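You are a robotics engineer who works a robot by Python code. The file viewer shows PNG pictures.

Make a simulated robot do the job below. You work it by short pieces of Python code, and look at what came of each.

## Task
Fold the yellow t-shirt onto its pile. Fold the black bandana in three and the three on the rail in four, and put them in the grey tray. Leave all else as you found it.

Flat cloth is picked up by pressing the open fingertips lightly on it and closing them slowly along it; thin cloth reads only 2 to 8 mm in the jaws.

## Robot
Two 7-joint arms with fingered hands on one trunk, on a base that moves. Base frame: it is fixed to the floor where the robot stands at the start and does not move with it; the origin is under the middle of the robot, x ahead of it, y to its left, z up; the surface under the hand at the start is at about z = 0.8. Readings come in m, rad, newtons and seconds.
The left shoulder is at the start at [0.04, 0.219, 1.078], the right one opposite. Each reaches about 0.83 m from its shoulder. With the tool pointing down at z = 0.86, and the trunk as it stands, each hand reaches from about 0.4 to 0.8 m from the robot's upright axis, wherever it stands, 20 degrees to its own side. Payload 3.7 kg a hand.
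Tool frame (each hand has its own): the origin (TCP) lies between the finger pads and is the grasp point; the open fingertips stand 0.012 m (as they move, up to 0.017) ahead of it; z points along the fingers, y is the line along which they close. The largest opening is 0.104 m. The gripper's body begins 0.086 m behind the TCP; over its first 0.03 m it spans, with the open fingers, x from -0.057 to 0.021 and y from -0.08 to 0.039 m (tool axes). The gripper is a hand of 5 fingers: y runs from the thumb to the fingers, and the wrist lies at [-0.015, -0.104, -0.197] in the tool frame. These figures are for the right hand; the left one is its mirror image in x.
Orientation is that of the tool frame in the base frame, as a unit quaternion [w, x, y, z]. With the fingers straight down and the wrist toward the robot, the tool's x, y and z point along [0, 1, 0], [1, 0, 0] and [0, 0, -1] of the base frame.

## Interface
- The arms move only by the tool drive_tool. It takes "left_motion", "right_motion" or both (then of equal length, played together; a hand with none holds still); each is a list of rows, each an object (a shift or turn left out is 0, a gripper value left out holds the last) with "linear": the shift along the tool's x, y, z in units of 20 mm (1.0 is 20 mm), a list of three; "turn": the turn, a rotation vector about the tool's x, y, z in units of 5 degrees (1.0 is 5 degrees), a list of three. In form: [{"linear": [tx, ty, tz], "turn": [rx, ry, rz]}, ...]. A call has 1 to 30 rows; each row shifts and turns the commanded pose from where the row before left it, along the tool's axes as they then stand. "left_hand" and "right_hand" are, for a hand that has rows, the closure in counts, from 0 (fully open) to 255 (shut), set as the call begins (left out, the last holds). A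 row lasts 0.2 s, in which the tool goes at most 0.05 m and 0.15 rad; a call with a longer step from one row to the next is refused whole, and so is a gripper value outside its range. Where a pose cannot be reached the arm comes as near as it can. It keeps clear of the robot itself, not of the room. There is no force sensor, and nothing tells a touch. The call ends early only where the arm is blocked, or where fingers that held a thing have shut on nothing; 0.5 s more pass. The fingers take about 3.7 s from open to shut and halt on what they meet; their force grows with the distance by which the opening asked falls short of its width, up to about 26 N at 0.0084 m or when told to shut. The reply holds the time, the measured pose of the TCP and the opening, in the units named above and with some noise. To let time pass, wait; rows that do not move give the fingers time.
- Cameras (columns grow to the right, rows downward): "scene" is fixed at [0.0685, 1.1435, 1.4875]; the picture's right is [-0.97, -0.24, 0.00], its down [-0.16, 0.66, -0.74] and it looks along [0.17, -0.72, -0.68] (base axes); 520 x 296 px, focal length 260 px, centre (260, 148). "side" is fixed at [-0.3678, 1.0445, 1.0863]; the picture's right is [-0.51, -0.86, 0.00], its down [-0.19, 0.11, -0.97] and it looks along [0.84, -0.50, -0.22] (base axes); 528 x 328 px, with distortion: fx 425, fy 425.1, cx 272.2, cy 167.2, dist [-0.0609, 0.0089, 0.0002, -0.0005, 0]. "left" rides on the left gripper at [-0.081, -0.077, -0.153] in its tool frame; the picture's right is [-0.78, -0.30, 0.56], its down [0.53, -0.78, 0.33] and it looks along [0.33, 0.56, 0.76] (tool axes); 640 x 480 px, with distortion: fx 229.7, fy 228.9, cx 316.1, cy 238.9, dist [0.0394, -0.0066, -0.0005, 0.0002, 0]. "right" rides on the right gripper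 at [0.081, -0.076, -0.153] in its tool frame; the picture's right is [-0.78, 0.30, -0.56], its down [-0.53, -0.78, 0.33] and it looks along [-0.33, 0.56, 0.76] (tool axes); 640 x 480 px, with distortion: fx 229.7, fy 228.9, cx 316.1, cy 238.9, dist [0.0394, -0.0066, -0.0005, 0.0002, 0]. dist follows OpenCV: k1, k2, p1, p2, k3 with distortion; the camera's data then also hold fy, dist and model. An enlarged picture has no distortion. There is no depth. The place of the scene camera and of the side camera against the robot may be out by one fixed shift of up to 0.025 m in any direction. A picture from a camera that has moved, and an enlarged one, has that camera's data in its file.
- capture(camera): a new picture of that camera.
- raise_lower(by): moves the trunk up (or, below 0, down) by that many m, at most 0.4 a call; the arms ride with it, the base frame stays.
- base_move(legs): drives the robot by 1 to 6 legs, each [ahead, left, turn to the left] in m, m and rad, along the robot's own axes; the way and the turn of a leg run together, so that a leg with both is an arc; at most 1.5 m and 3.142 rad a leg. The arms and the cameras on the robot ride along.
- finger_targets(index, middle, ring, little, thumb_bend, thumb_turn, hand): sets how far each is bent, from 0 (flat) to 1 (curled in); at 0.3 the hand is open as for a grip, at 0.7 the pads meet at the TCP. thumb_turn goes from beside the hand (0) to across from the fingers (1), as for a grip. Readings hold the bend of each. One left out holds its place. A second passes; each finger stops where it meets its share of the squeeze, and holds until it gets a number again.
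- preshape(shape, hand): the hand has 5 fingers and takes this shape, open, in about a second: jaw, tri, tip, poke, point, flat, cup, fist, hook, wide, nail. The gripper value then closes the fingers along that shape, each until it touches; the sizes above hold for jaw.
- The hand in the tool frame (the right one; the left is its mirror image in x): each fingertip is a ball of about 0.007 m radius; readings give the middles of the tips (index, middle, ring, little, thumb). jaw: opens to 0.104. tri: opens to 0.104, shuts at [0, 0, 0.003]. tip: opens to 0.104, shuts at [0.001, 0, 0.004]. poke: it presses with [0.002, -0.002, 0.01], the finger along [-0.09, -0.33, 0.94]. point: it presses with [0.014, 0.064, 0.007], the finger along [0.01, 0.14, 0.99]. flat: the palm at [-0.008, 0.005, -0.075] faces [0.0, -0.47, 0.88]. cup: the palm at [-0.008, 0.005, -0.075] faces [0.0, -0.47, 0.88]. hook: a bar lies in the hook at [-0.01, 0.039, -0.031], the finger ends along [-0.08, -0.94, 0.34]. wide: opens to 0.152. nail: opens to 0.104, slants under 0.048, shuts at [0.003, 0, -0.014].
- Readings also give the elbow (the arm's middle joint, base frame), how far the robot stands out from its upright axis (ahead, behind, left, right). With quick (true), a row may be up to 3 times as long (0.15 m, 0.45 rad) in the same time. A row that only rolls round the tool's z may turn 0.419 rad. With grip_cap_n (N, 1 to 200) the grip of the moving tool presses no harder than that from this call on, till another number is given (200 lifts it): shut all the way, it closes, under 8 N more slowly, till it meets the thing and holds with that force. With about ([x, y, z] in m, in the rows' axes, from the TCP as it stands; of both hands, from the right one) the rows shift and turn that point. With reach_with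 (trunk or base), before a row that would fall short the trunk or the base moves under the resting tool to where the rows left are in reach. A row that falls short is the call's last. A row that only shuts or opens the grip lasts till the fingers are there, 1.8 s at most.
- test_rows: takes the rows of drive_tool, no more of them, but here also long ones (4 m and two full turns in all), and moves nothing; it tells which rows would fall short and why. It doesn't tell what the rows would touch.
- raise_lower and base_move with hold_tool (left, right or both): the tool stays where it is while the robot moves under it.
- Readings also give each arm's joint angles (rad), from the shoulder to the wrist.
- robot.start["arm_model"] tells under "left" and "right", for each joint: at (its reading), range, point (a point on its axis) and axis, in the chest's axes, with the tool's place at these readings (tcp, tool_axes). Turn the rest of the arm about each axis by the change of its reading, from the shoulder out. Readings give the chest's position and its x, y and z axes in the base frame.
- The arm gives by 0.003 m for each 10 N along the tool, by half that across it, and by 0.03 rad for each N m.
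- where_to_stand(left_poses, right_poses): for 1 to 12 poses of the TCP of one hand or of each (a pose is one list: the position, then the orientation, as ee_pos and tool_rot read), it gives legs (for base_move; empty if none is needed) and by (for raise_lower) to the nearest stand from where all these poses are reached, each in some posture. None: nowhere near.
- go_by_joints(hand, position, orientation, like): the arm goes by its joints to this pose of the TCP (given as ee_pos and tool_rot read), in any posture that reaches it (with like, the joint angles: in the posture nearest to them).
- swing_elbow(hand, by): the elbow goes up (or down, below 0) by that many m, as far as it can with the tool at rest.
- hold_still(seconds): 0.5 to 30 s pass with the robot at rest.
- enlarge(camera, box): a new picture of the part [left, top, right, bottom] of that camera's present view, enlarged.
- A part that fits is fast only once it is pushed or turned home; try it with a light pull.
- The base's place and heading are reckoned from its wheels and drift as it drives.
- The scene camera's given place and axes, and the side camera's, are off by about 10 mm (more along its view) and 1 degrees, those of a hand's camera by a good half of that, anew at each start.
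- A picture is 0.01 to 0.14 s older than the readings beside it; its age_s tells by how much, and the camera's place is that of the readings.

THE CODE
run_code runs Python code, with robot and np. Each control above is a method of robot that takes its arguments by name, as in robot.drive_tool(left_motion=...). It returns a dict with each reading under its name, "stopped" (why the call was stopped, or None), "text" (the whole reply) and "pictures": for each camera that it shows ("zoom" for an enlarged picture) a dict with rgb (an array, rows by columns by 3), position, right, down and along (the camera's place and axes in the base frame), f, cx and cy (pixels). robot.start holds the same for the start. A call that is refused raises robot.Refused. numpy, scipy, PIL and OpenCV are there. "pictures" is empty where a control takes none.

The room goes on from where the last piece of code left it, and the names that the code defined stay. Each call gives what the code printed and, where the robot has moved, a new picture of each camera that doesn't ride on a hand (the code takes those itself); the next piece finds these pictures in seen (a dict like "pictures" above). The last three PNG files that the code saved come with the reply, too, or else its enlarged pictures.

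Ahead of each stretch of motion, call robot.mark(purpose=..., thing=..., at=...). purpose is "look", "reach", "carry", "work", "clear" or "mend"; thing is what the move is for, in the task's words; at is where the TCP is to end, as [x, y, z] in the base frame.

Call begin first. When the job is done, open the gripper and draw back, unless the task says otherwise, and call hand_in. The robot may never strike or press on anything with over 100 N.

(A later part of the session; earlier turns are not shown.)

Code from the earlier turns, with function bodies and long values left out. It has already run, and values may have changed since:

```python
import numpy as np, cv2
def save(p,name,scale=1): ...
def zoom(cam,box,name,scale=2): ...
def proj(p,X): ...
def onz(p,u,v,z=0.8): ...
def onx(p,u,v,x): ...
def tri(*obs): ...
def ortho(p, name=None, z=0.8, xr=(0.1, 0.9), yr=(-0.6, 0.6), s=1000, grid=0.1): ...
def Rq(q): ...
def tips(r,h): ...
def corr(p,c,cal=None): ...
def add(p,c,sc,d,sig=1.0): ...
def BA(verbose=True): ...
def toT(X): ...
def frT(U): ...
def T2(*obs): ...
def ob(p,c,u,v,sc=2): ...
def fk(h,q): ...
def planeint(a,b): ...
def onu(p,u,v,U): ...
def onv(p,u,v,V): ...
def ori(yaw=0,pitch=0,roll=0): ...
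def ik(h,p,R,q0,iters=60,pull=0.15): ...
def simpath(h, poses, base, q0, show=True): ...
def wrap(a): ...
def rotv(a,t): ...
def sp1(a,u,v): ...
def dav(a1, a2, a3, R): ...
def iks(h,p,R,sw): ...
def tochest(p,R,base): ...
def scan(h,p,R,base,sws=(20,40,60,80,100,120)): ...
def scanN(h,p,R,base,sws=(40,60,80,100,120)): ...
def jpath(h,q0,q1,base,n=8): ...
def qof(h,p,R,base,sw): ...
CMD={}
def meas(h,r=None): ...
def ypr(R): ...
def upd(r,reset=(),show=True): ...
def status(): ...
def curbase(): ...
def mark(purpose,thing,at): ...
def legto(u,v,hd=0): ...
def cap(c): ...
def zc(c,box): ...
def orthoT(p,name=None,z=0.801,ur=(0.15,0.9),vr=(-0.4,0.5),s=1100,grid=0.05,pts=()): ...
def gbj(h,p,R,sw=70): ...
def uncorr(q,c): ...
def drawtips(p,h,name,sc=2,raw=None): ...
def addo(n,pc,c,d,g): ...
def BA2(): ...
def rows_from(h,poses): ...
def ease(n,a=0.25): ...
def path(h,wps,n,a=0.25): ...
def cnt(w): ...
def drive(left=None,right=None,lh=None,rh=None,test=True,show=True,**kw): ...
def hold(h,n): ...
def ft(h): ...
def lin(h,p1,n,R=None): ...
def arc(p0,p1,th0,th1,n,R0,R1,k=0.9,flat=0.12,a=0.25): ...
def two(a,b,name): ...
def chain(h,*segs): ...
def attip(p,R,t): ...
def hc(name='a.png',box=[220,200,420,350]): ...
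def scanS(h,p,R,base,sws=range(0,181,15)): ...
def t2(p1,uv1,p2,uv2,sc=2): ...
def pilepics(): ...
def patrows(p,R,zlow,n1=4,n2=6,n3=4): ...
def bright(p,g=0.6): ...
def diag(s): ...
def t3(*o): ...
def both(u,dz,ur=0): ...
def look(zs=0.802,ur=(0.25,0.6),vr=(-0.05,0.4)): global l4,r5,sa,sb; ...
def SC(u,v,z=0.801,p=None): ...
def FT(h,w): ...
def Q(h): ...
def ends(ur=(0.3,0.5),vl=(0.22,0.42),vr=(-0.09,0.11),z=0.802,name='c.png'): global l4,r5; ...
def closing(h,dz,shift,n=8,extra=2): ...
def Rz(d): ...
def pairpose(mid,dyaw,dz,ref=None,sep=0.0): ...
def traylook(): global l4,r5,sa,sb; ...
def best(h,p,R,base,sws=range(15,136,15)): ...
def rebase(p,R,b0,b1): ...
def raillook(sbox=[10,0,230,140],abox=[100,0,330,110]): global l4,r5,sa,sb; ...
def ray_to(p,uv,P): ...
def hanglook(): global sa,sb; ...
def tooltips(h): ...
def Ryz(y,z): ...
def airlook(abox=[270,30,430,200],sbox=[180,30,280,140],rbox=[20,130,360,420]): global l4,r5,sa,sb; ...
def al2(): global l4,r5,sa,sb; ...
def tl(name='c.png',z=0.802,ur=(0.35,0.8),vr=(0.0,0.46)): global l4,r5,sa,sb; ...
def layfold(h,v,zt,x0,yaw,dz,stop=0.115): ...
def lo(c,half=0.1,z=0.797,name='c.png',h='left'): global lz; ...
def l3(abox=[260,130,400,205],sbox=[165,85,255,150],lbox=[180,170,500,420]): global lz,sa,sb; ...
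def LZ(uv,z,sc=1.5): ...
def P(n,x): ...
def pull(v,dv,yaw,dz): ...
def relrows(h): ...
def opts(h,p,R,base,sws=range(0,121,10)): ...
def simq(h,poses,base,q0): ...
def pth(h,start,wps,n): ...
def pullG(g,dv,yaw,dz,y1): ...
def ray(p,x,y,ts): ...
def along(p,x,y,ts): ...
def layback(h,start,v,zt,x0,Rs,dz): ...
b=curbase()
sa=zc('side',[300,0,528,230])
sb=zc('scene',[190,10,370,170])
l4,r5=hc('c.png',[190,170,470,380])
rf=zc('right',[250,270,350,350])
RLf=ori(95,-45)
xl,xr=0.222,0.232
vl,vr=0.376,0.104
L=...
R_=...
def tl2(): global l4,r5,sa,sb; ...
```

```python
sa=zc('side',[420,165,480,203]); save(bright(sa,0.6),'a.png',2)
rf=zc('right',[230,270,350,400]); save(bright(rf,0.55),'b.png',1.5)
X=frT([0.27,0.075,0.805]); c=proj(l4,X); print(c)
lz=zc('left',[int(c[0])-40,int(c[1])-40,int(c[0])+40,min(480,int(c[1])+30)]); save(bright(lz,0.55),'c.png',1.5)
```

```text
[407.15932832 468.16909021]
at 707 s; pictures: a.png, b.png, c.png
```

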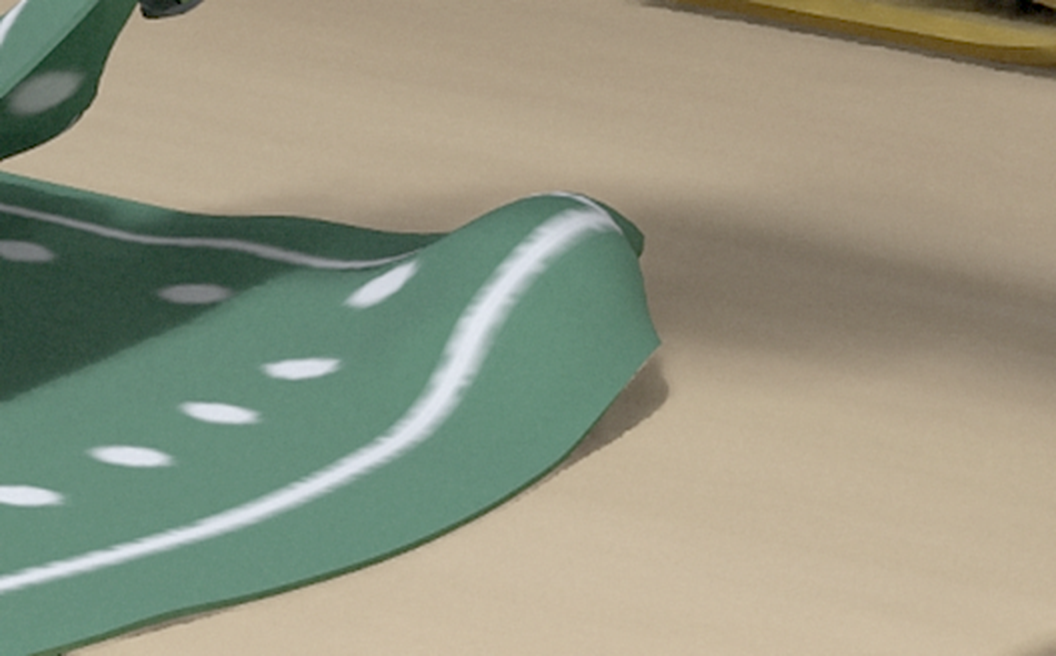

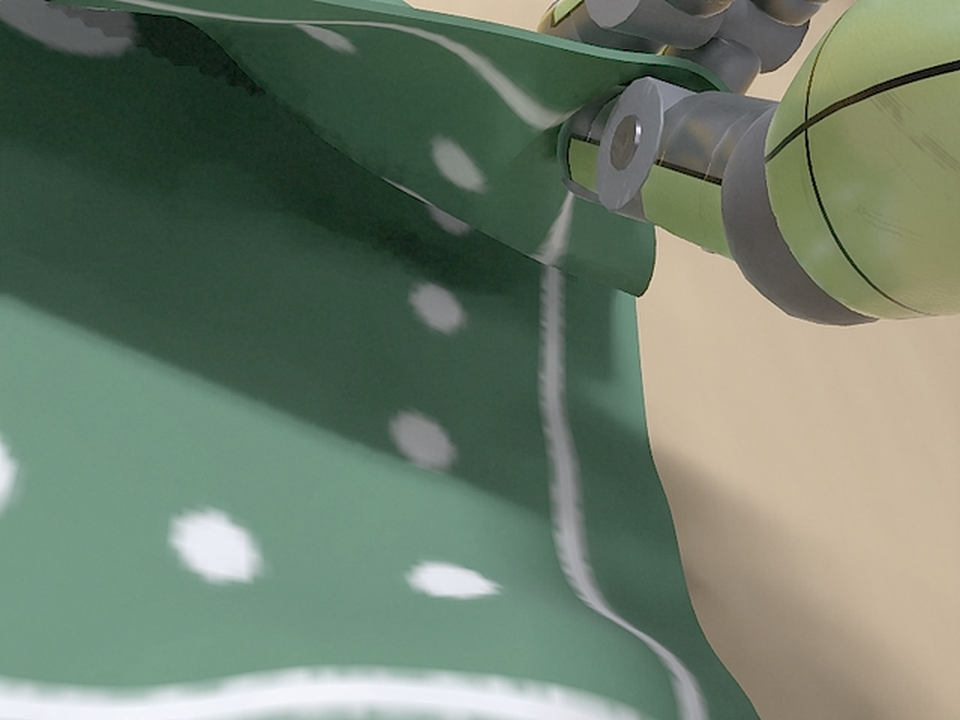

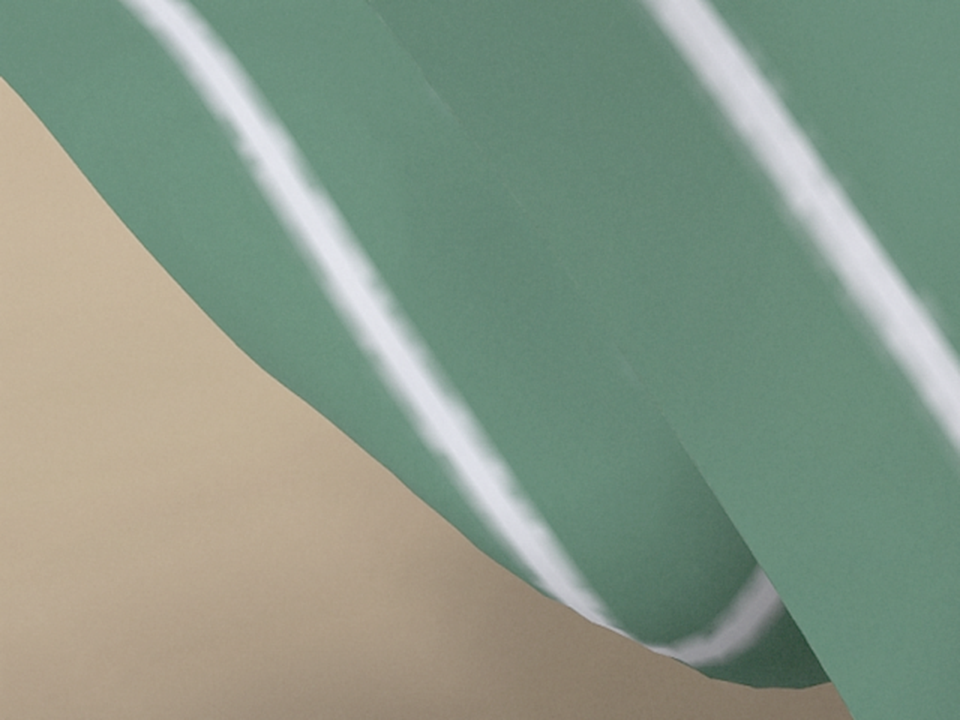

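```python
print(SC(618,416).round(3),SC(648,442).round(3))
L=path('left',[((0.312,0.374,0.845),ori(92,-45)),((0.279,0.372,0.832),ori(90,-45))],8)
R_=path('right',[((0.315,0.098,0.853),ori(4,44)),((0.283,0.093,0.836),ori(4,46))],8)
mark('work','green bandana, first fold',L[-1][0])
drive(left=L,right=R_)
tl2()
```

```text
[0.284 0.348 0.801] [0.265 0.37  0.801]
t 709.5 stopped None base [-0.1897  0.1868] -0.0 chest z 1.2313
  left [0.2811 0.3711 0.8319] [ 89.9 -44.8  -0.2] d_cmd [ 2.1 -0.9 -0.1] w 0.0 elb [0.07 0.63 1.16] q [ 1.25  0.82 -1.71  1.61  1.42 -1.1   2.39]
  right [0.2823 0.0925 0.8368] [ 3.9 46.  -0.2] d_cmd [-0.7 -0.5  0.8] w 0.0 elb [ 0.05 -0.19  1.05] q [ 0.87  0.59 -1.95  1.82 -0.78 -1.46  2.05]
at 709 s; pictures: scene, side, a.png, b.png, c.png
```

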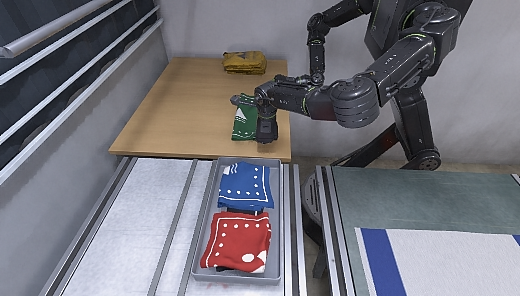

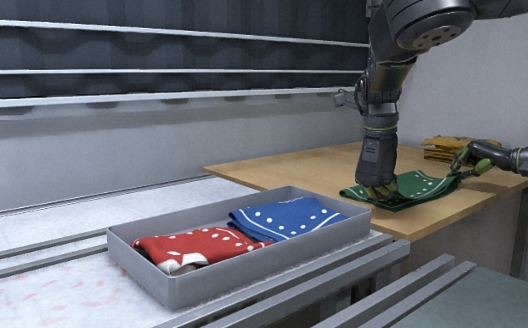

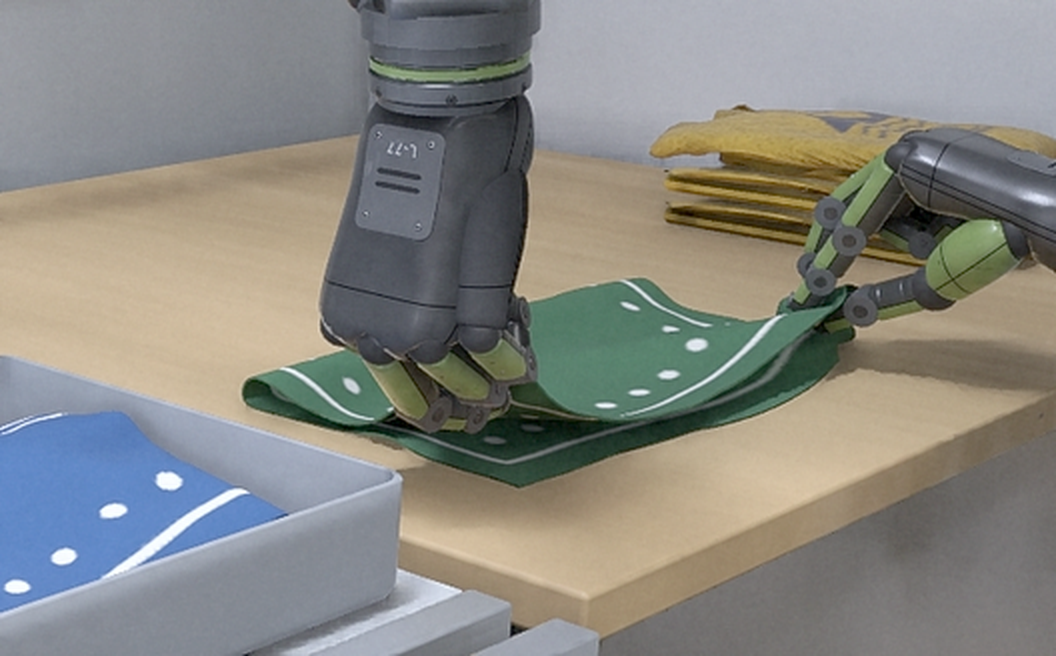

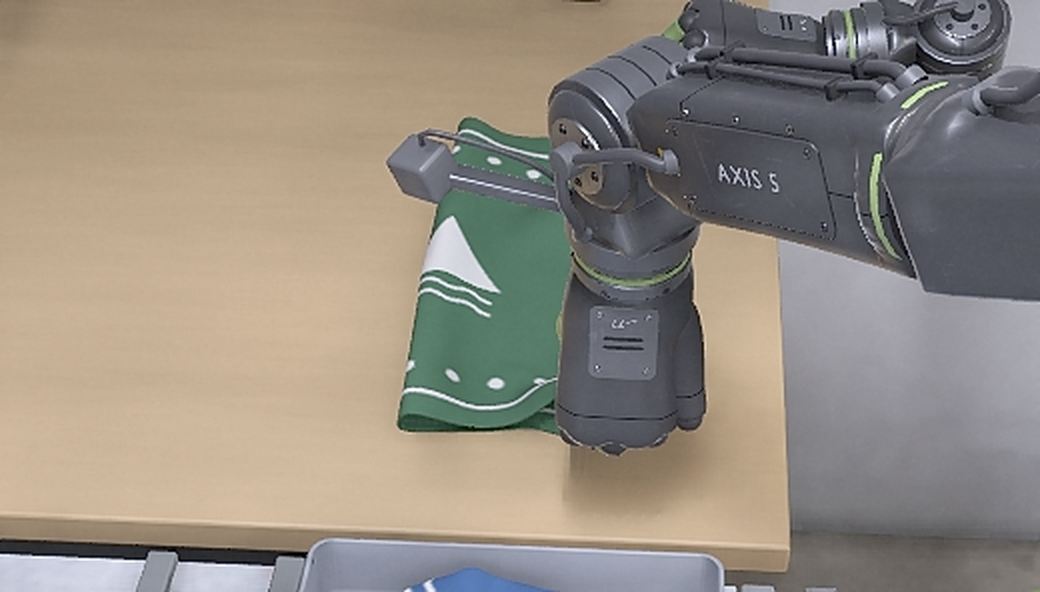

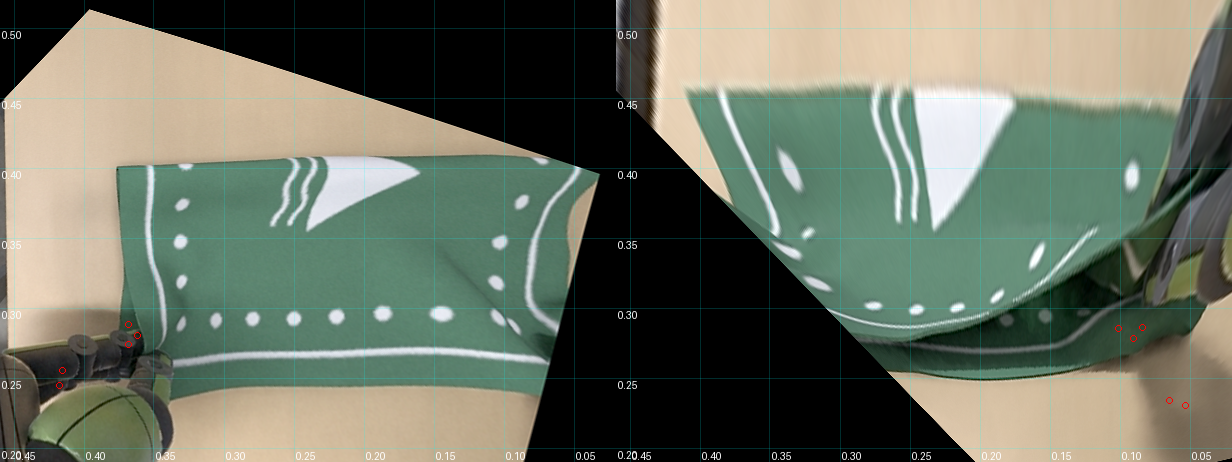

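```python
p,R=CMD['left']; p1=p-R[:,1]*0.013
L=chain('left',([(p1,R)],5),([(p1+[-0.004,0.028,0.014],R),(p1+[0.0,0.034,0.045],R)],6))
R_=relrows('right')
mark('clear','green bandana',L[-1][0])
drive(left=L,right=R_,lh=cnt(0.036),rh=cnt(0.036))
tl2()
```

```text
t 712.2 stopped None base [-0.1897  0.1868] -0.0 chest z 1.2311
  left [0.2806 0.3952 0.8866] [ 90.  -44.9  -0.2] d_cmd [ 1.6 -1.6  0.4] w 0.0364 elb [0.05 0.65 1.18] q [ 1.35  0.92 -1.69  1.69  1.49 -1.2   2.35]
  right [0.2549 0.0928 0.8593] [ 4.  45.9 -0.1] d_cmd [-0.  -0.6  0.1] w 0.0358 elb [ 0.05 -0.2   1.05] q [ 0.88  0.63 -1.97  1.96 -0.79 -1.54  1.98]
at 712 s; pictures: scene, side, a.png, b.png, c.png
```

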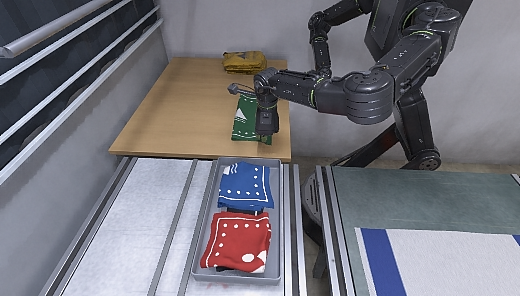

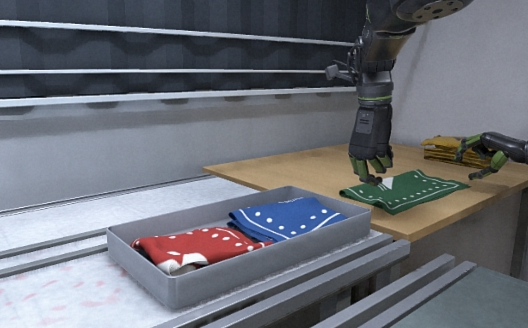

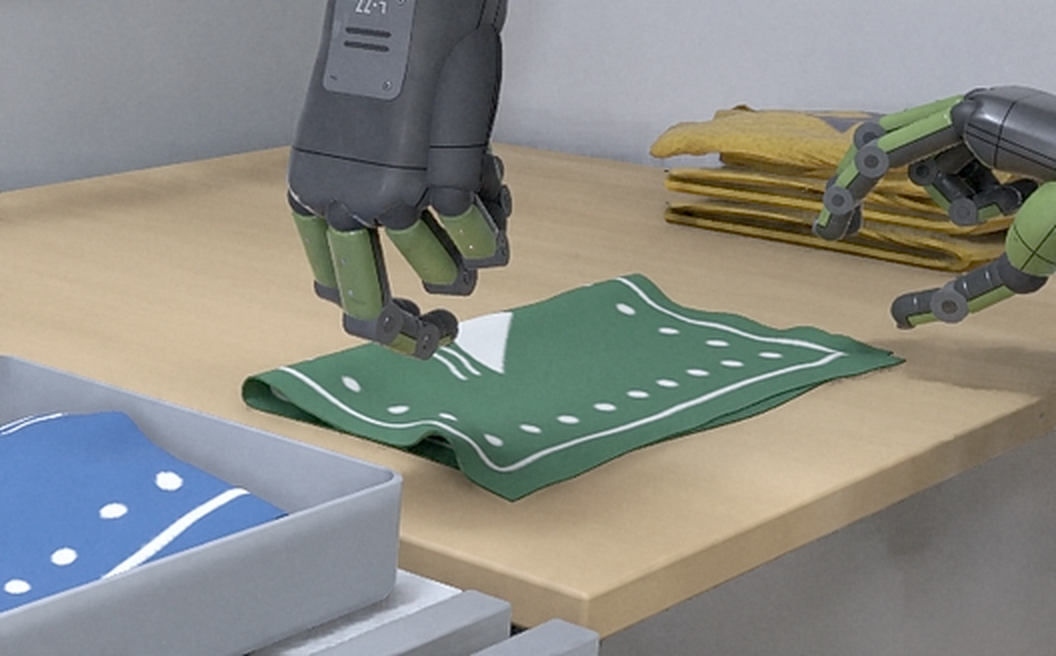

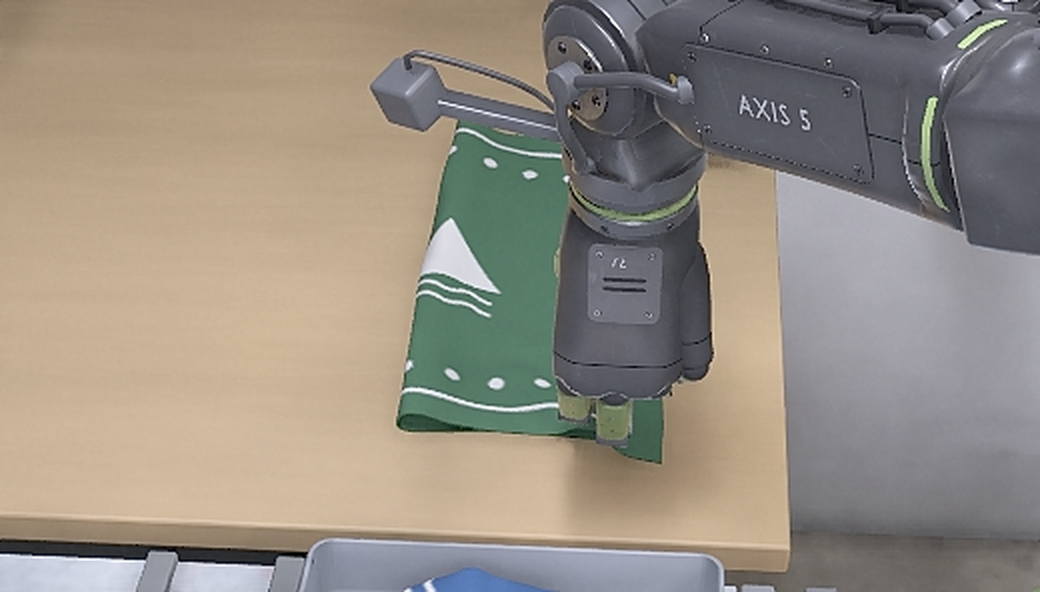

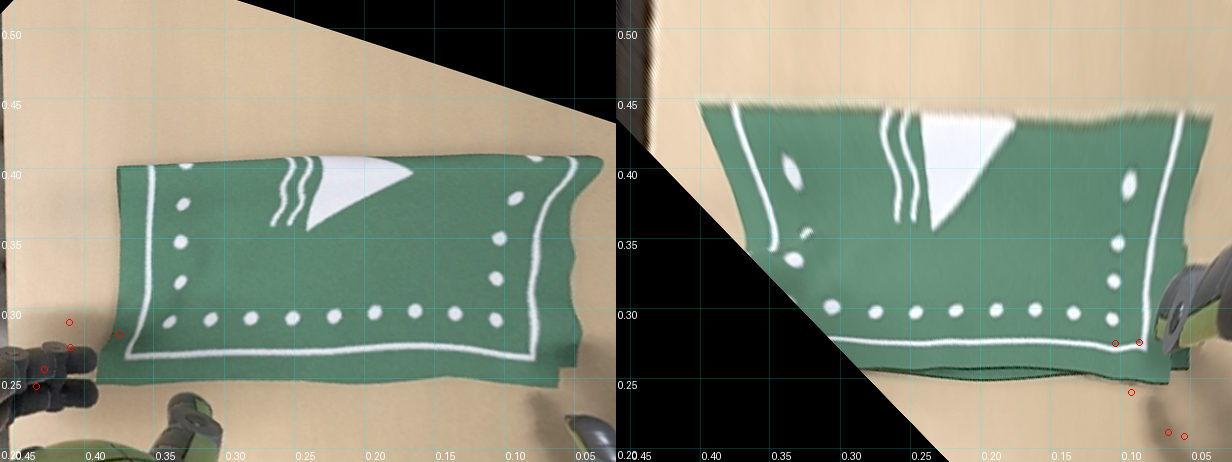

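```python
b=curbase(); RC=ori(90,1)
for cz in (1.10,1.16,1.23):
    print(cz,[best('left',(0.331,0.221,0.8055),ori(y,1),(b[0],b[1],0,cz),range(60,151,10)) for y in (90,85)])
for tgt,Rr in (((0.40,-0.045,0.96),ori(15,50)),((0.42,-0.05,0.97),ori(5,55)),((0.36,-0.02,0.97),ori(10,55))):
    R_=path('right',[((0.28,0.06,0.92),ori(6,48)),(tgt,Rr)],14); q=simq('right',R_,b,Q('right')); print('  cam',(np.array(tgt)+Rr@[0.081,-0.076,-0.153]).round(3))
L=path('left',[((0.305,0.32,0.89),ori(90,-25)),((0.331,0.221,0.842),RC)],14)
q=simq('left',L,b,Q('left'))
L1=pth('left',L[-1],[((0.331,0.221,0.8055),RC)],4); q=simq('left',L1,b,q)
L2=pth('left',L1[-1],[((0.331,0.235,0.845),ori(90,-10)),((0.328,0.30,0.865),ori(90,-40)),((0.322,0.42,0.875),ori(90,-52)),((0.319,0.52,0.895),ori(90,-52)),((0.318,0.62,0.895),ori(90,-52)),((0.318,0.715,0.878),ori(90,-52))],12); q=simq('left',L2,b,q)
print(robot.test_rows(left_motion=rows_from('left',L+L1+L2))['text'][:300])
```

```text
1.1 ['D0.56 m0.23@120', 'D0.55 m0.25@120']
1.16 ['D0.57 m0.21@110', 'D0.57 m0.24@110']
1.23 ['D0.60 m0.15@80', 'D0.59 m0.20@80']
  right err 0.000 margin 0.41 elb v -0.293..-0.205 z>=1.054 wr z>=0.928 qend [ 1.12  1.04 -1.74  1.77 -0.94 -0.7   2.3 ] elbend [ 0.01 -0.29  1.15]
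  cam [ 0.219 -0.01   1.   ]
  right err 0.000 margin 0.41 elb v -0.278..-0.206 z>=1.055 wr z>=0.928 qend [ 1.11  0.95 -1.74  1.74 -0.83 -0.94  2.2 ] elbend [ 0.03 -0.28  1.14]
  cam [0.245 0.016 0.996]
  right err 0.000 margin 0.41 elb v -0.290..-0.204 z>=1.053 wr z>=0.926 qend [ 1.06  1.03 -1.78  1.94 -0.91 -1.    2.17] elbend [ 0.01 -0.29  1.14]
  cam [0.18  0.03  0.996]
  left err 0.000 margin 0.19 elb v 0.325..0.644 z>=1.149 wr z>=1.037 qend [ 1.32 -0.21 -1.95  0.73  1.29 -1.74  2.58] elbend [0.15 0.33 1.15]
  left err 0.000 margin 0.13 elb v 0.307..0.322 z>=1.121 wr z>=1.001 qend [ 1.21 -0.27 -1.92  0.56  1.19 -1.68  2.52] elbend [0.13 0.31 1.12]
  left err 0.010 margin 0.29 elb v 0.355..0.672 z>=1.141 wr z>=1.033 qend [ 1.21  0.86 -1.42  0.35  1.83 -1.45  1.  ] elbend [0.06 0.64 1.16]
left hand would fall short: row 30 (row 30: the arm is stretched; short by 0.009 m and 0.0 rad; the last pose is in reach with the trunk moved by -0.05 m; with reach_with the robot looks for a place from which the rows are in reach)
left fingertips at the last pose, as now bent (base frame): [[0.209
at 712 s; pictures: scene, side
```

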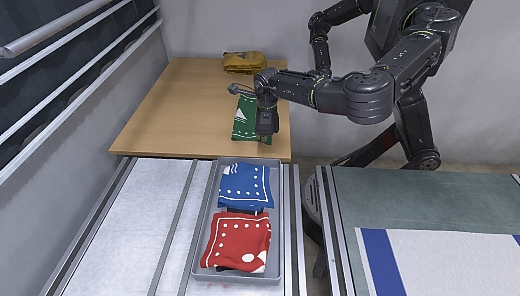

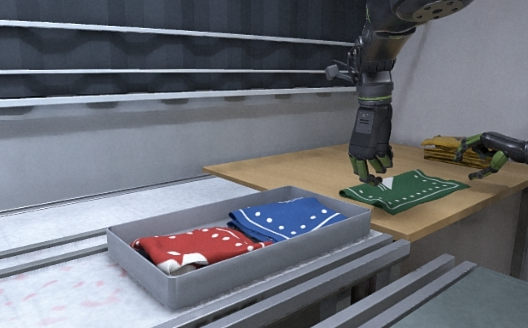

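```python
def armpts(h,q,base):
    Rb=Rz(base[2]); c=np.array([base[0],base[1],base[3]]); Pp,Rr,pts,_=fk(h,q)
    Pw=Rb@Pp+c; Rw=Rb@Rr; E=Rb@pts[3]+c; W=Rb@pts[5]+c; camp=Pw+Rw@[0.081 if h=='right' else -0.081,-0.076,-0.153]
    o=[(E+(W-E)*t,0.06) for t in np.linspace(0,1,6)]+[(W+(Pw-W)*t,0.045) for t in (0.35,0.6,0.85)]+[(camp,0.03)]
    return o
def clear(qL,qR,base): return min(np.linalg.norm(a-c)-ra-rc for a,ra in armpts('left',qL,base) for c,rc in armpts('right',qR,base))
qLp=simq('left',L,b,Q('left')); qLq=simq('left',L1,b,qLp)
for wp,tgt,Rr in (((0.30,0.07,0.97),(0.48,0.02,1.20),ori(0,65)),((0.30,0.07,0.97),(0.45,0.0,1.12),ori(0,65)),((0.29,0.06,0.92),(0.47,-0.06,0.97),ori(-5,55)),((0.29,0.06,0.92),(0.50,-0.07,0.98),ori(0,55))):
    R_=path('right',[(wp,ori(2,52)),(tgt,Rr)],14); q=simq('right',R_,b,Q('right')); print('   clearance',round(clear(qLp,q,b),3),round(clear(qLq,q,b),3))
for v,pt in ((0.70,-45),(0.70,-50),(0.71,-42)): print(v,pt,best('left',(0.318,v,0.878),ori(90,pt),b))
```

```text
left err 0.000 margin 0.19 elb v 0.325..0.644 z>=1.149 wr z>=1.037 qend [ 1.32 -0.21 -1.95  0.73  1.29 -1.74  2.58] elbend [0.15 0.33 1.15]
  left err 0.000 margin 0.13 elb v 0.307..0.322 z>=1.121 wr z>=1.001 qend [ 1.21 -0.27 -1.92  0.56  1.19 -1.68  2.52] elbend [0.13 0.31 1.12]
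  right err 0.000 margin 0.35 elb v -0.250..-0.204 z>=1.055 wr z>=0.931 qend [ 1.43  0.77 -1.52  1.81 -0.37 -1.05  1.72] elbend [ 0.09 -0.24  1.2 ]
   clearance 0.059 0.091
  right err 0.000 margin 0.36 elb v -0.256..-0.204 z>=1.054 wr z>=0.930 qend [ 1.27  0.85 -1.6   1.87 -0.59 -1.11  1.88] elbend [ 0.07 -0.25  1.16]
   clearance 0.002 0.025
  right err 0.000 margin 0.48 elb v -0.253..-0.204 z>=1.054 wr z>=0.927 qend [ 1.12  0.8  -1.7   1.56 -0.67 -1.03  2.11] elbend [ 0.06 -0.24  1.13]
   clearance -0.001 -0.012
  right err 0.000 margin 0.48 elb v -0.260..-0.205 z>=1.054 wr z>=0.928 qend [ 1.16  0.8  -1.69  1.44 -0.74 -0.83  2.22] elbend [ 0.07 -0.24  1.14]
   clearance 0.018 0.013
0.7 -45 D0.59 m0.60@105
0.7 -50 D0.60 m0.39@120
0.71 -42 D0.59 m0.62@105
at 712 s; pictures: none, as the robot has not moved
```

```python
R_=path('right',[((0.31,0.07,1.00),ori(2,52)),((0.48,0.03,1.23),ori(0,65))],14)
L=hold('left',0)+path('left',[((0.30,0.345,0.895),ori(90,-32)),((0.331,0.221,0.842),RC)],20,a=0.4)
ql,qr=Q('left'),Q('right'); cl=[]; ev=[]
for i in range(20):
    ql=simpath('left',[L[i]],b,ql,show=False); qr=simpath('right',[R_[min(i,13)]],b,qr,show=False); cl.append(round(clear(ql,qr,b),3)); ev.append(armpts('right',qr,b)[0][0][1])
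print(cl,min(ev))
assert min(cl)>0.04 and min(ev)>-0.255
mark('reach','green bandana, middle of the strip',L[-1][0])
drive(left=L,right=R_,lh=cnt(0.046))
print(ft('left')[[0,1,4]])
l4=cap('left'); orthoT(bright(l4,0.7),'c.png',z=0.799,ur=(0.21,0.45),vr=(0.03,0.42),s=2600,grid=0.02,pts=ft('left'))
sb=zc('scene',[200,80,300,155]); save(bright(sb,0.7),'b.png',2); sa=zc('side',[325,140,485,225]); save(bright(sa,0.7),'a.png',2)
```

```text
[np.float64(0.231), np.float64(0.226), np.float64(0.222), np.float64(0.216), np.float64(0.206), np.float64(0.189), np.float64(0.162), np.float64(0.135), np.float64(0.11), np.float64(0.089), np.float64(0.075), np.float64(0.07), np.float64(0.07), np.float64(0.073), np.float64(0.074), np.float64(0.077), np.float64(0.078), np.float64(0.079), np.float64(0.081), np.float64(0.084)] -0.24737028893678634
t 717.3 stopped None base [-0.1897  0.1868] -0.0 chest z 1.2309
  left [0.3337 0.2179 0.8422] [90.   0.9 -0.1] d_cmd [ 2.7 -3.1  0.2] w 0.0449 elb [0.14 0.33 1.14] q [ 1.27 -0.2  -1.81  0.72  1.13 -1.79  2.56]
  right [0.4795 0.0301 1.2312] [ 0.7 65.2 -0.5] d_cmd [-0.5  0.1  1.2] w 0.0358 elb [ 0.09 -0.23  1.23] q [ 1.54  0.75 -1.57  1.82 -0.28 -1.08  1.7 ]
[[0.3429 0.2484 0.8387]
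 [0.325  0.2481 0.8383]
 [0.3335 0.1872 0.8387]]
at 717 s; pictures: scene, side, c.png, b.png, a.png
```

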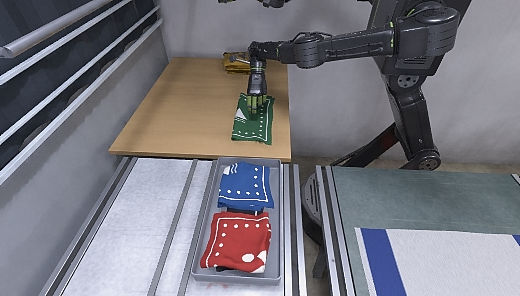

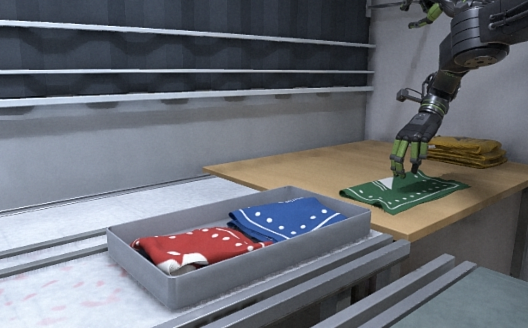

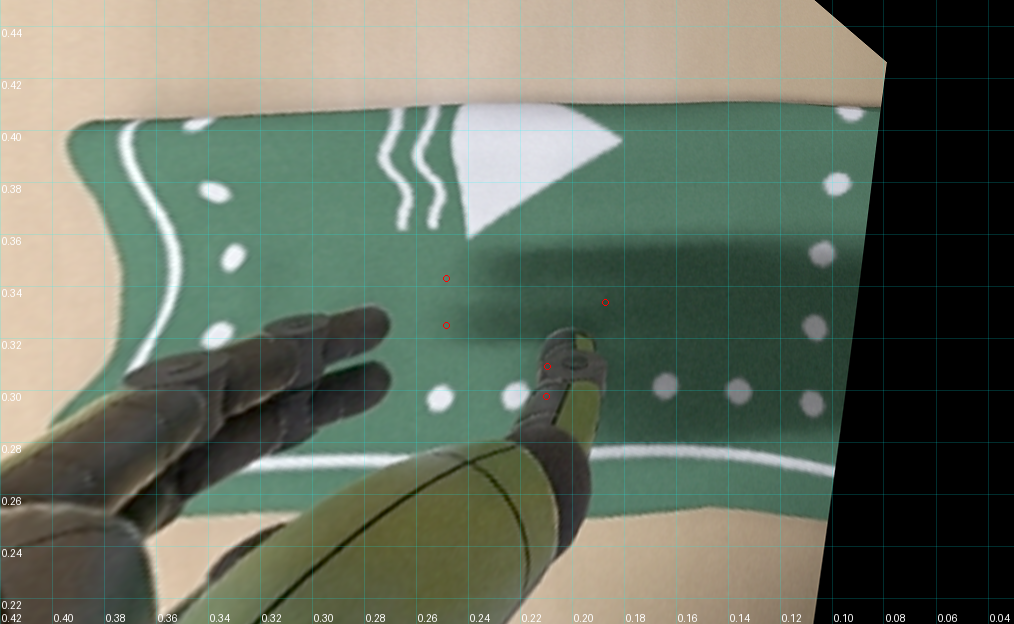

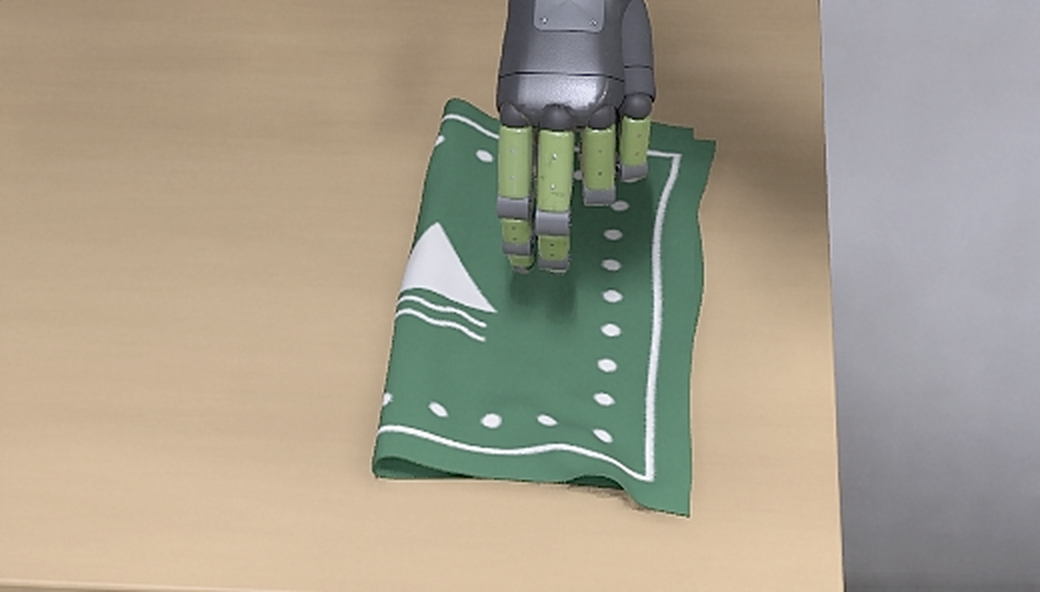

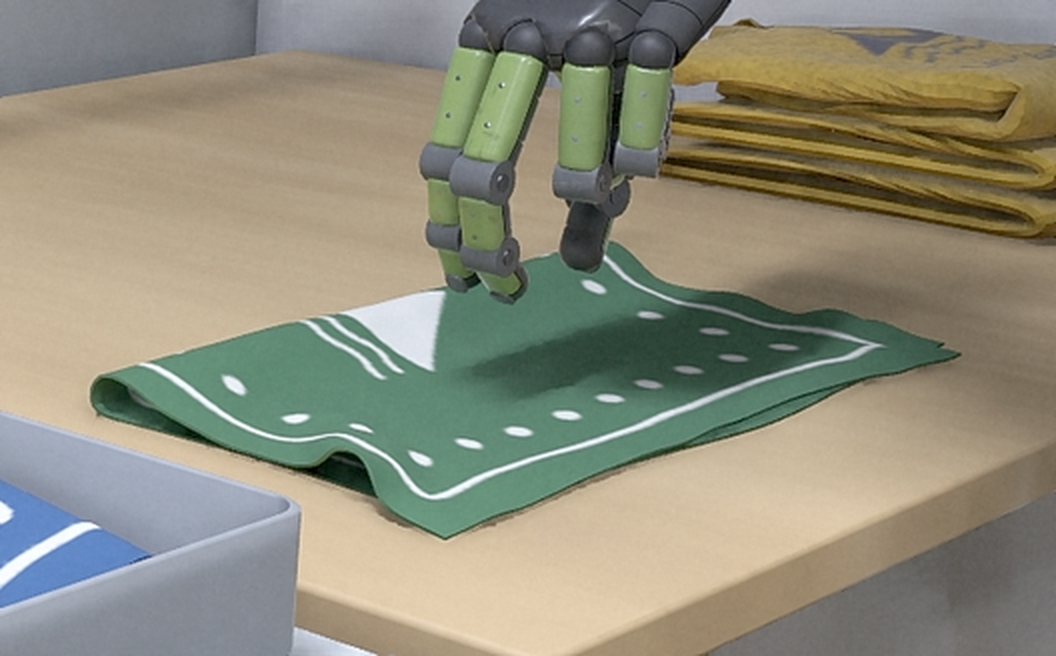

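```python
print(status())
print(CMD)
l3([325,140,485,225],[200,80,300,155],[120,60,600,420])
```

```text
t 717.3 stopped None base [-0.1897  0.1868] -0.0 chest z 1.2309
  left [0.3337 0.2179 0.8422] [90.   0.9 -0.1] d_cmd [ 2.7 -3.1  0.2] w 0.0449 elb [0.14 0.33 1.14] q [ 1.27 -0.2  -1.81  0.72  1.13 -1.79  2.56]
  right [0.4795 0.0301 1.2312] [ 0.7 65.2 -0.5] d_cmd [-0.5  0.1  1.2] w 0.0358 elb [ 0.09 -0.23  1.23] q [ 1.54  0.75 -1.57  1.82 -0.28 -1.08  1.7 ]
None
{'left': (array([0.331, 0.221, 0.842]), array([[-1.00000000e+00,  2.22010786e-16,  3.87521269e-18],
       [ 2.22044605e-16,  9.99847695e-01,  1.74524064e-02],
       [ 0.00000000e+00,  1.74524064e-02, -9.99847695e-01]])), 'right': (array([0.48, 0.03, 1.23]), array([[ 5.55111512e-17,  4.22618262e-01,  9.06307787e-01],
       [ 1.00000000e+00, -1.66533454e-16,  0.00000000e+00],
       [ 1.66533454e-16,  9.06307787e-01, -4.22618262e-01]]))}
at 717 s; pictures: a.png, b.png, c.png
```

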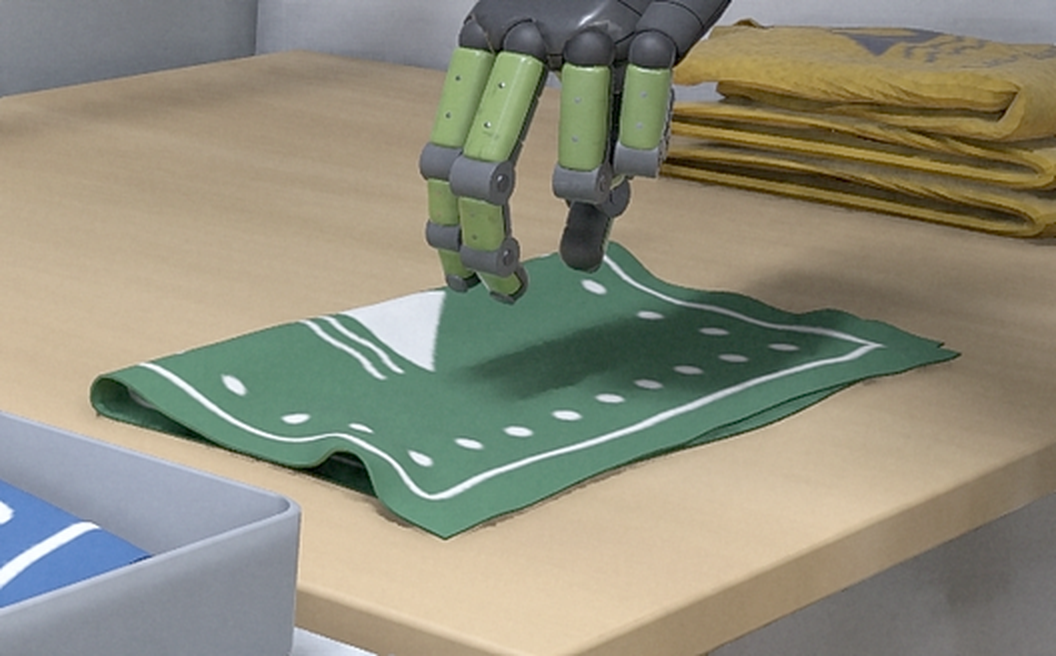

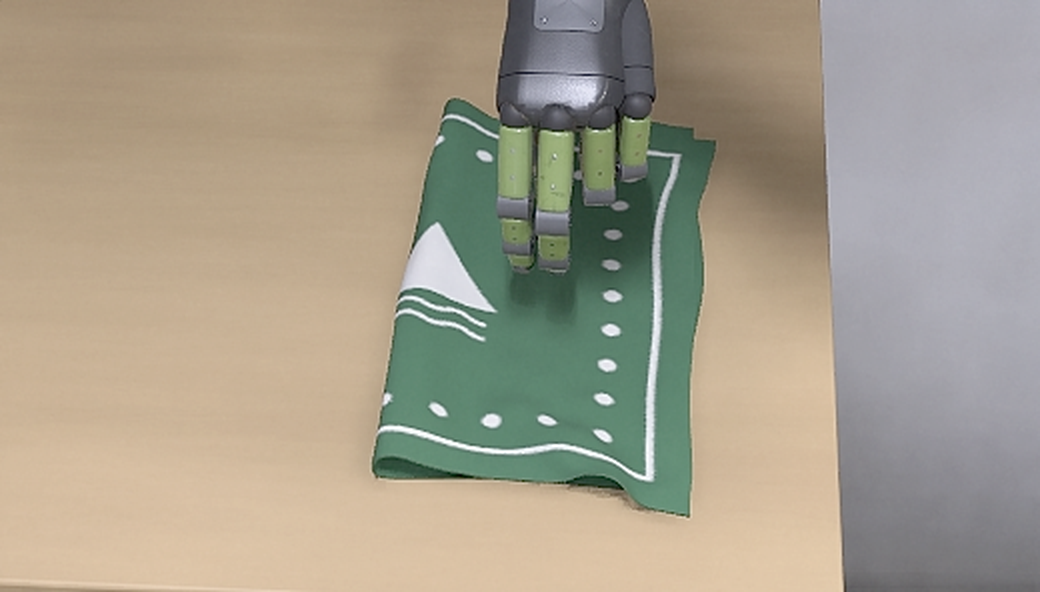

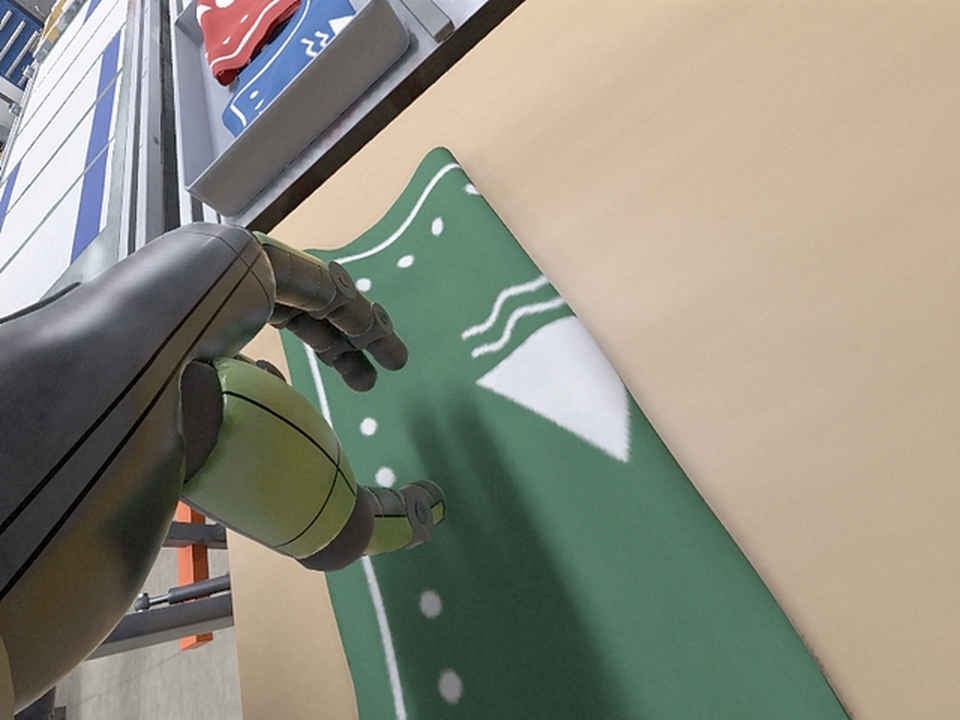

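```python
RC=ori(90,1)
mark('reach','green bandana',[0.329,0.223,0.806])
r=drive(left=path('left',[((0.329,0.223,0.8055),RC)],6))
print(tooltips('left') if callable(tooltips) else None)
print(ft('left'))
l3([325,140,485,225],[200,80,300,155],[120,60,600,420])
```

```text
t 718.7 stopped None base [-0.1897  0.1868] -0.0 chest z 1.2308
  left [0.3315 0.22   0.8072] [89.9  0.9 -0.2] d_cmd [ 2.5 -3.   1.7] w 0.0451 elb [0.13 0.32 1.11] q [ 1.16 -0.24 -1.71  0.6   0.97 -1.75  2.51]
  right [0.4786 0.0296 1.2308] [ 0.5 65.2 -0.5] d_cmd [-1.4 -0.4  0.8] w 0.0358 elb [ 0.09 -0.23  1.22] q [ 1.54  0.76 -1.57  1.83 -0.28 -1.08  1.7 ]
[[-0.0091  0.0304  0.004 ]
 [ 0.0088  0.0301  0.0044]
 [ 0.0245 -0.0075 -0.0545]
 [ 0.0363 -0.0071 -0.0618]
 [ 0.0002 -0.0308  0.003 ]]
[[0.3407 0.2505 0.8037]
 [0.3228 0.2502 0.8032]
 [0.3068 0.2117 0.8615]
 [0.295  0.212  0.8688]
 [0.3313 0.1893 0.8037]]
at 719 s; pictures: scene, side, a.png, b.png, c.png
```

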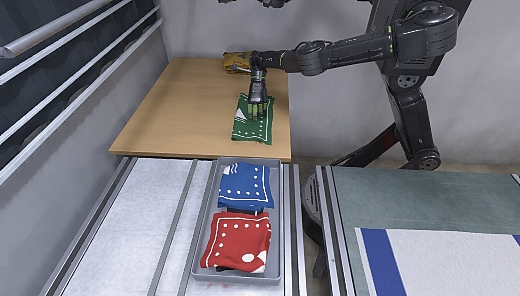

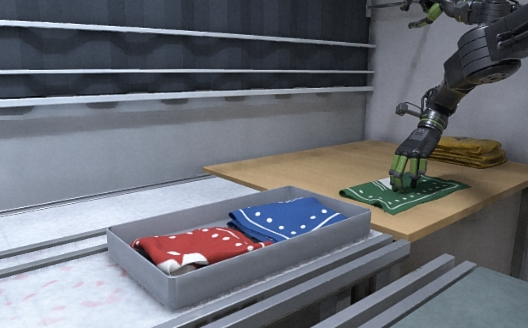

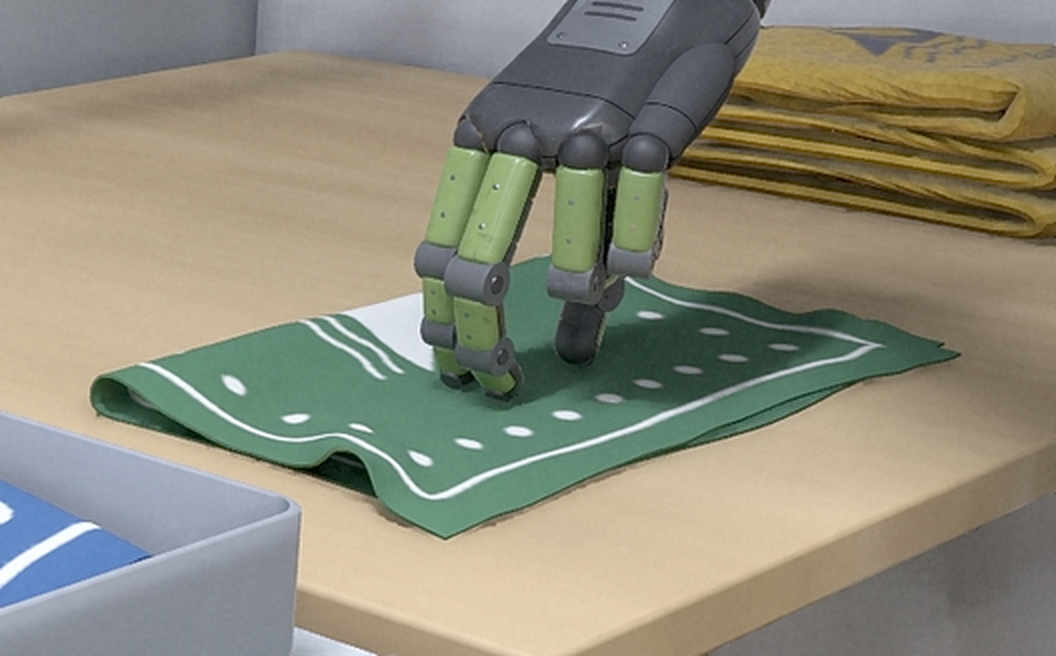

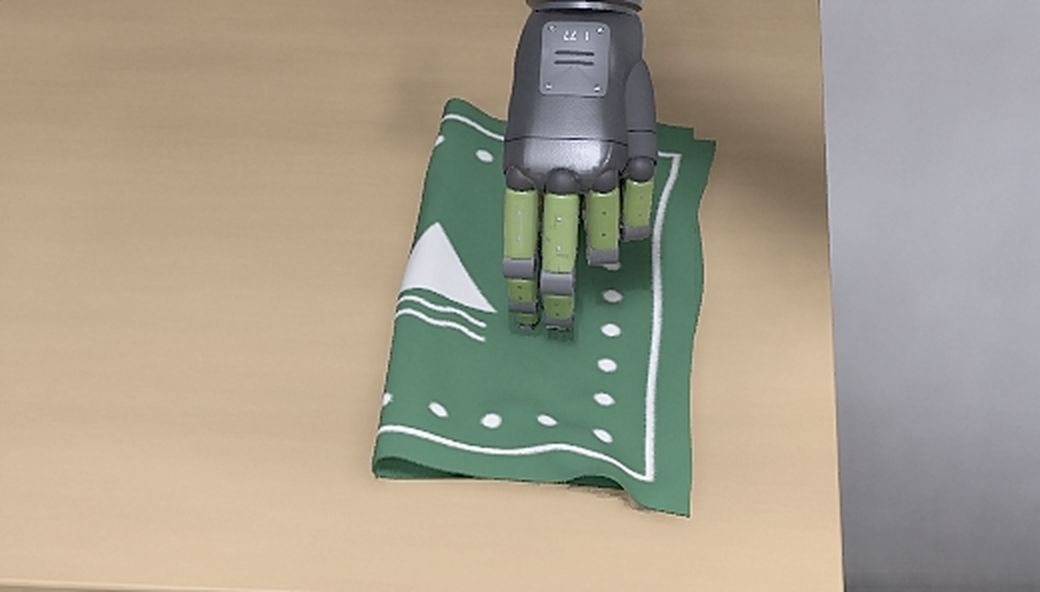

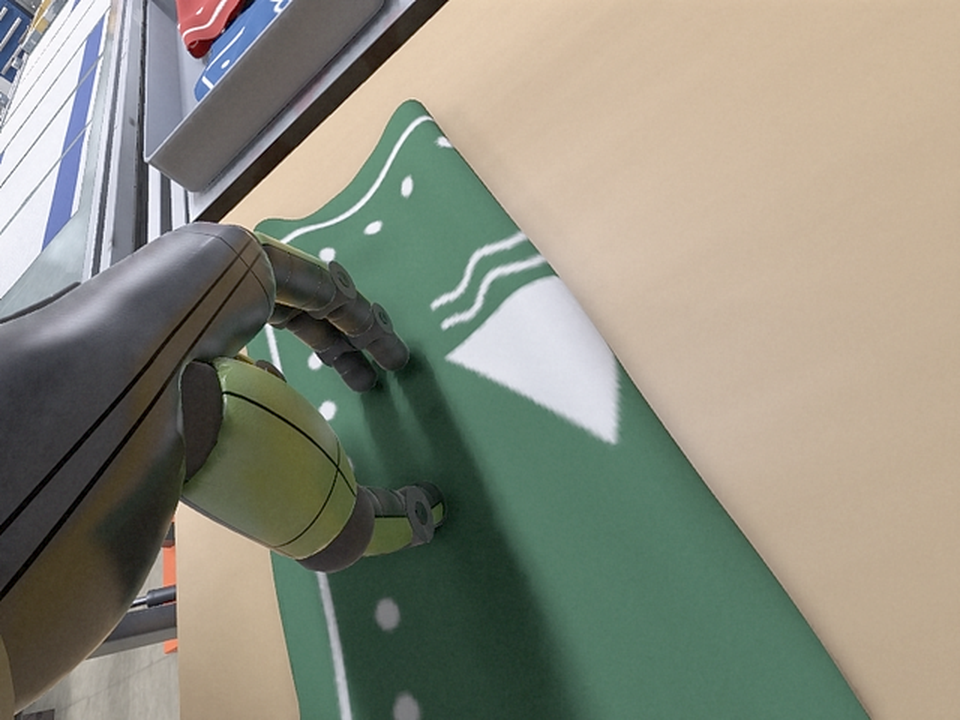

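```python
l3([380,180,430,210],[238,105,272,130],[300,200,440,340])
```

```text
at 719 s; pictures: a.png, b.png, c.png
```

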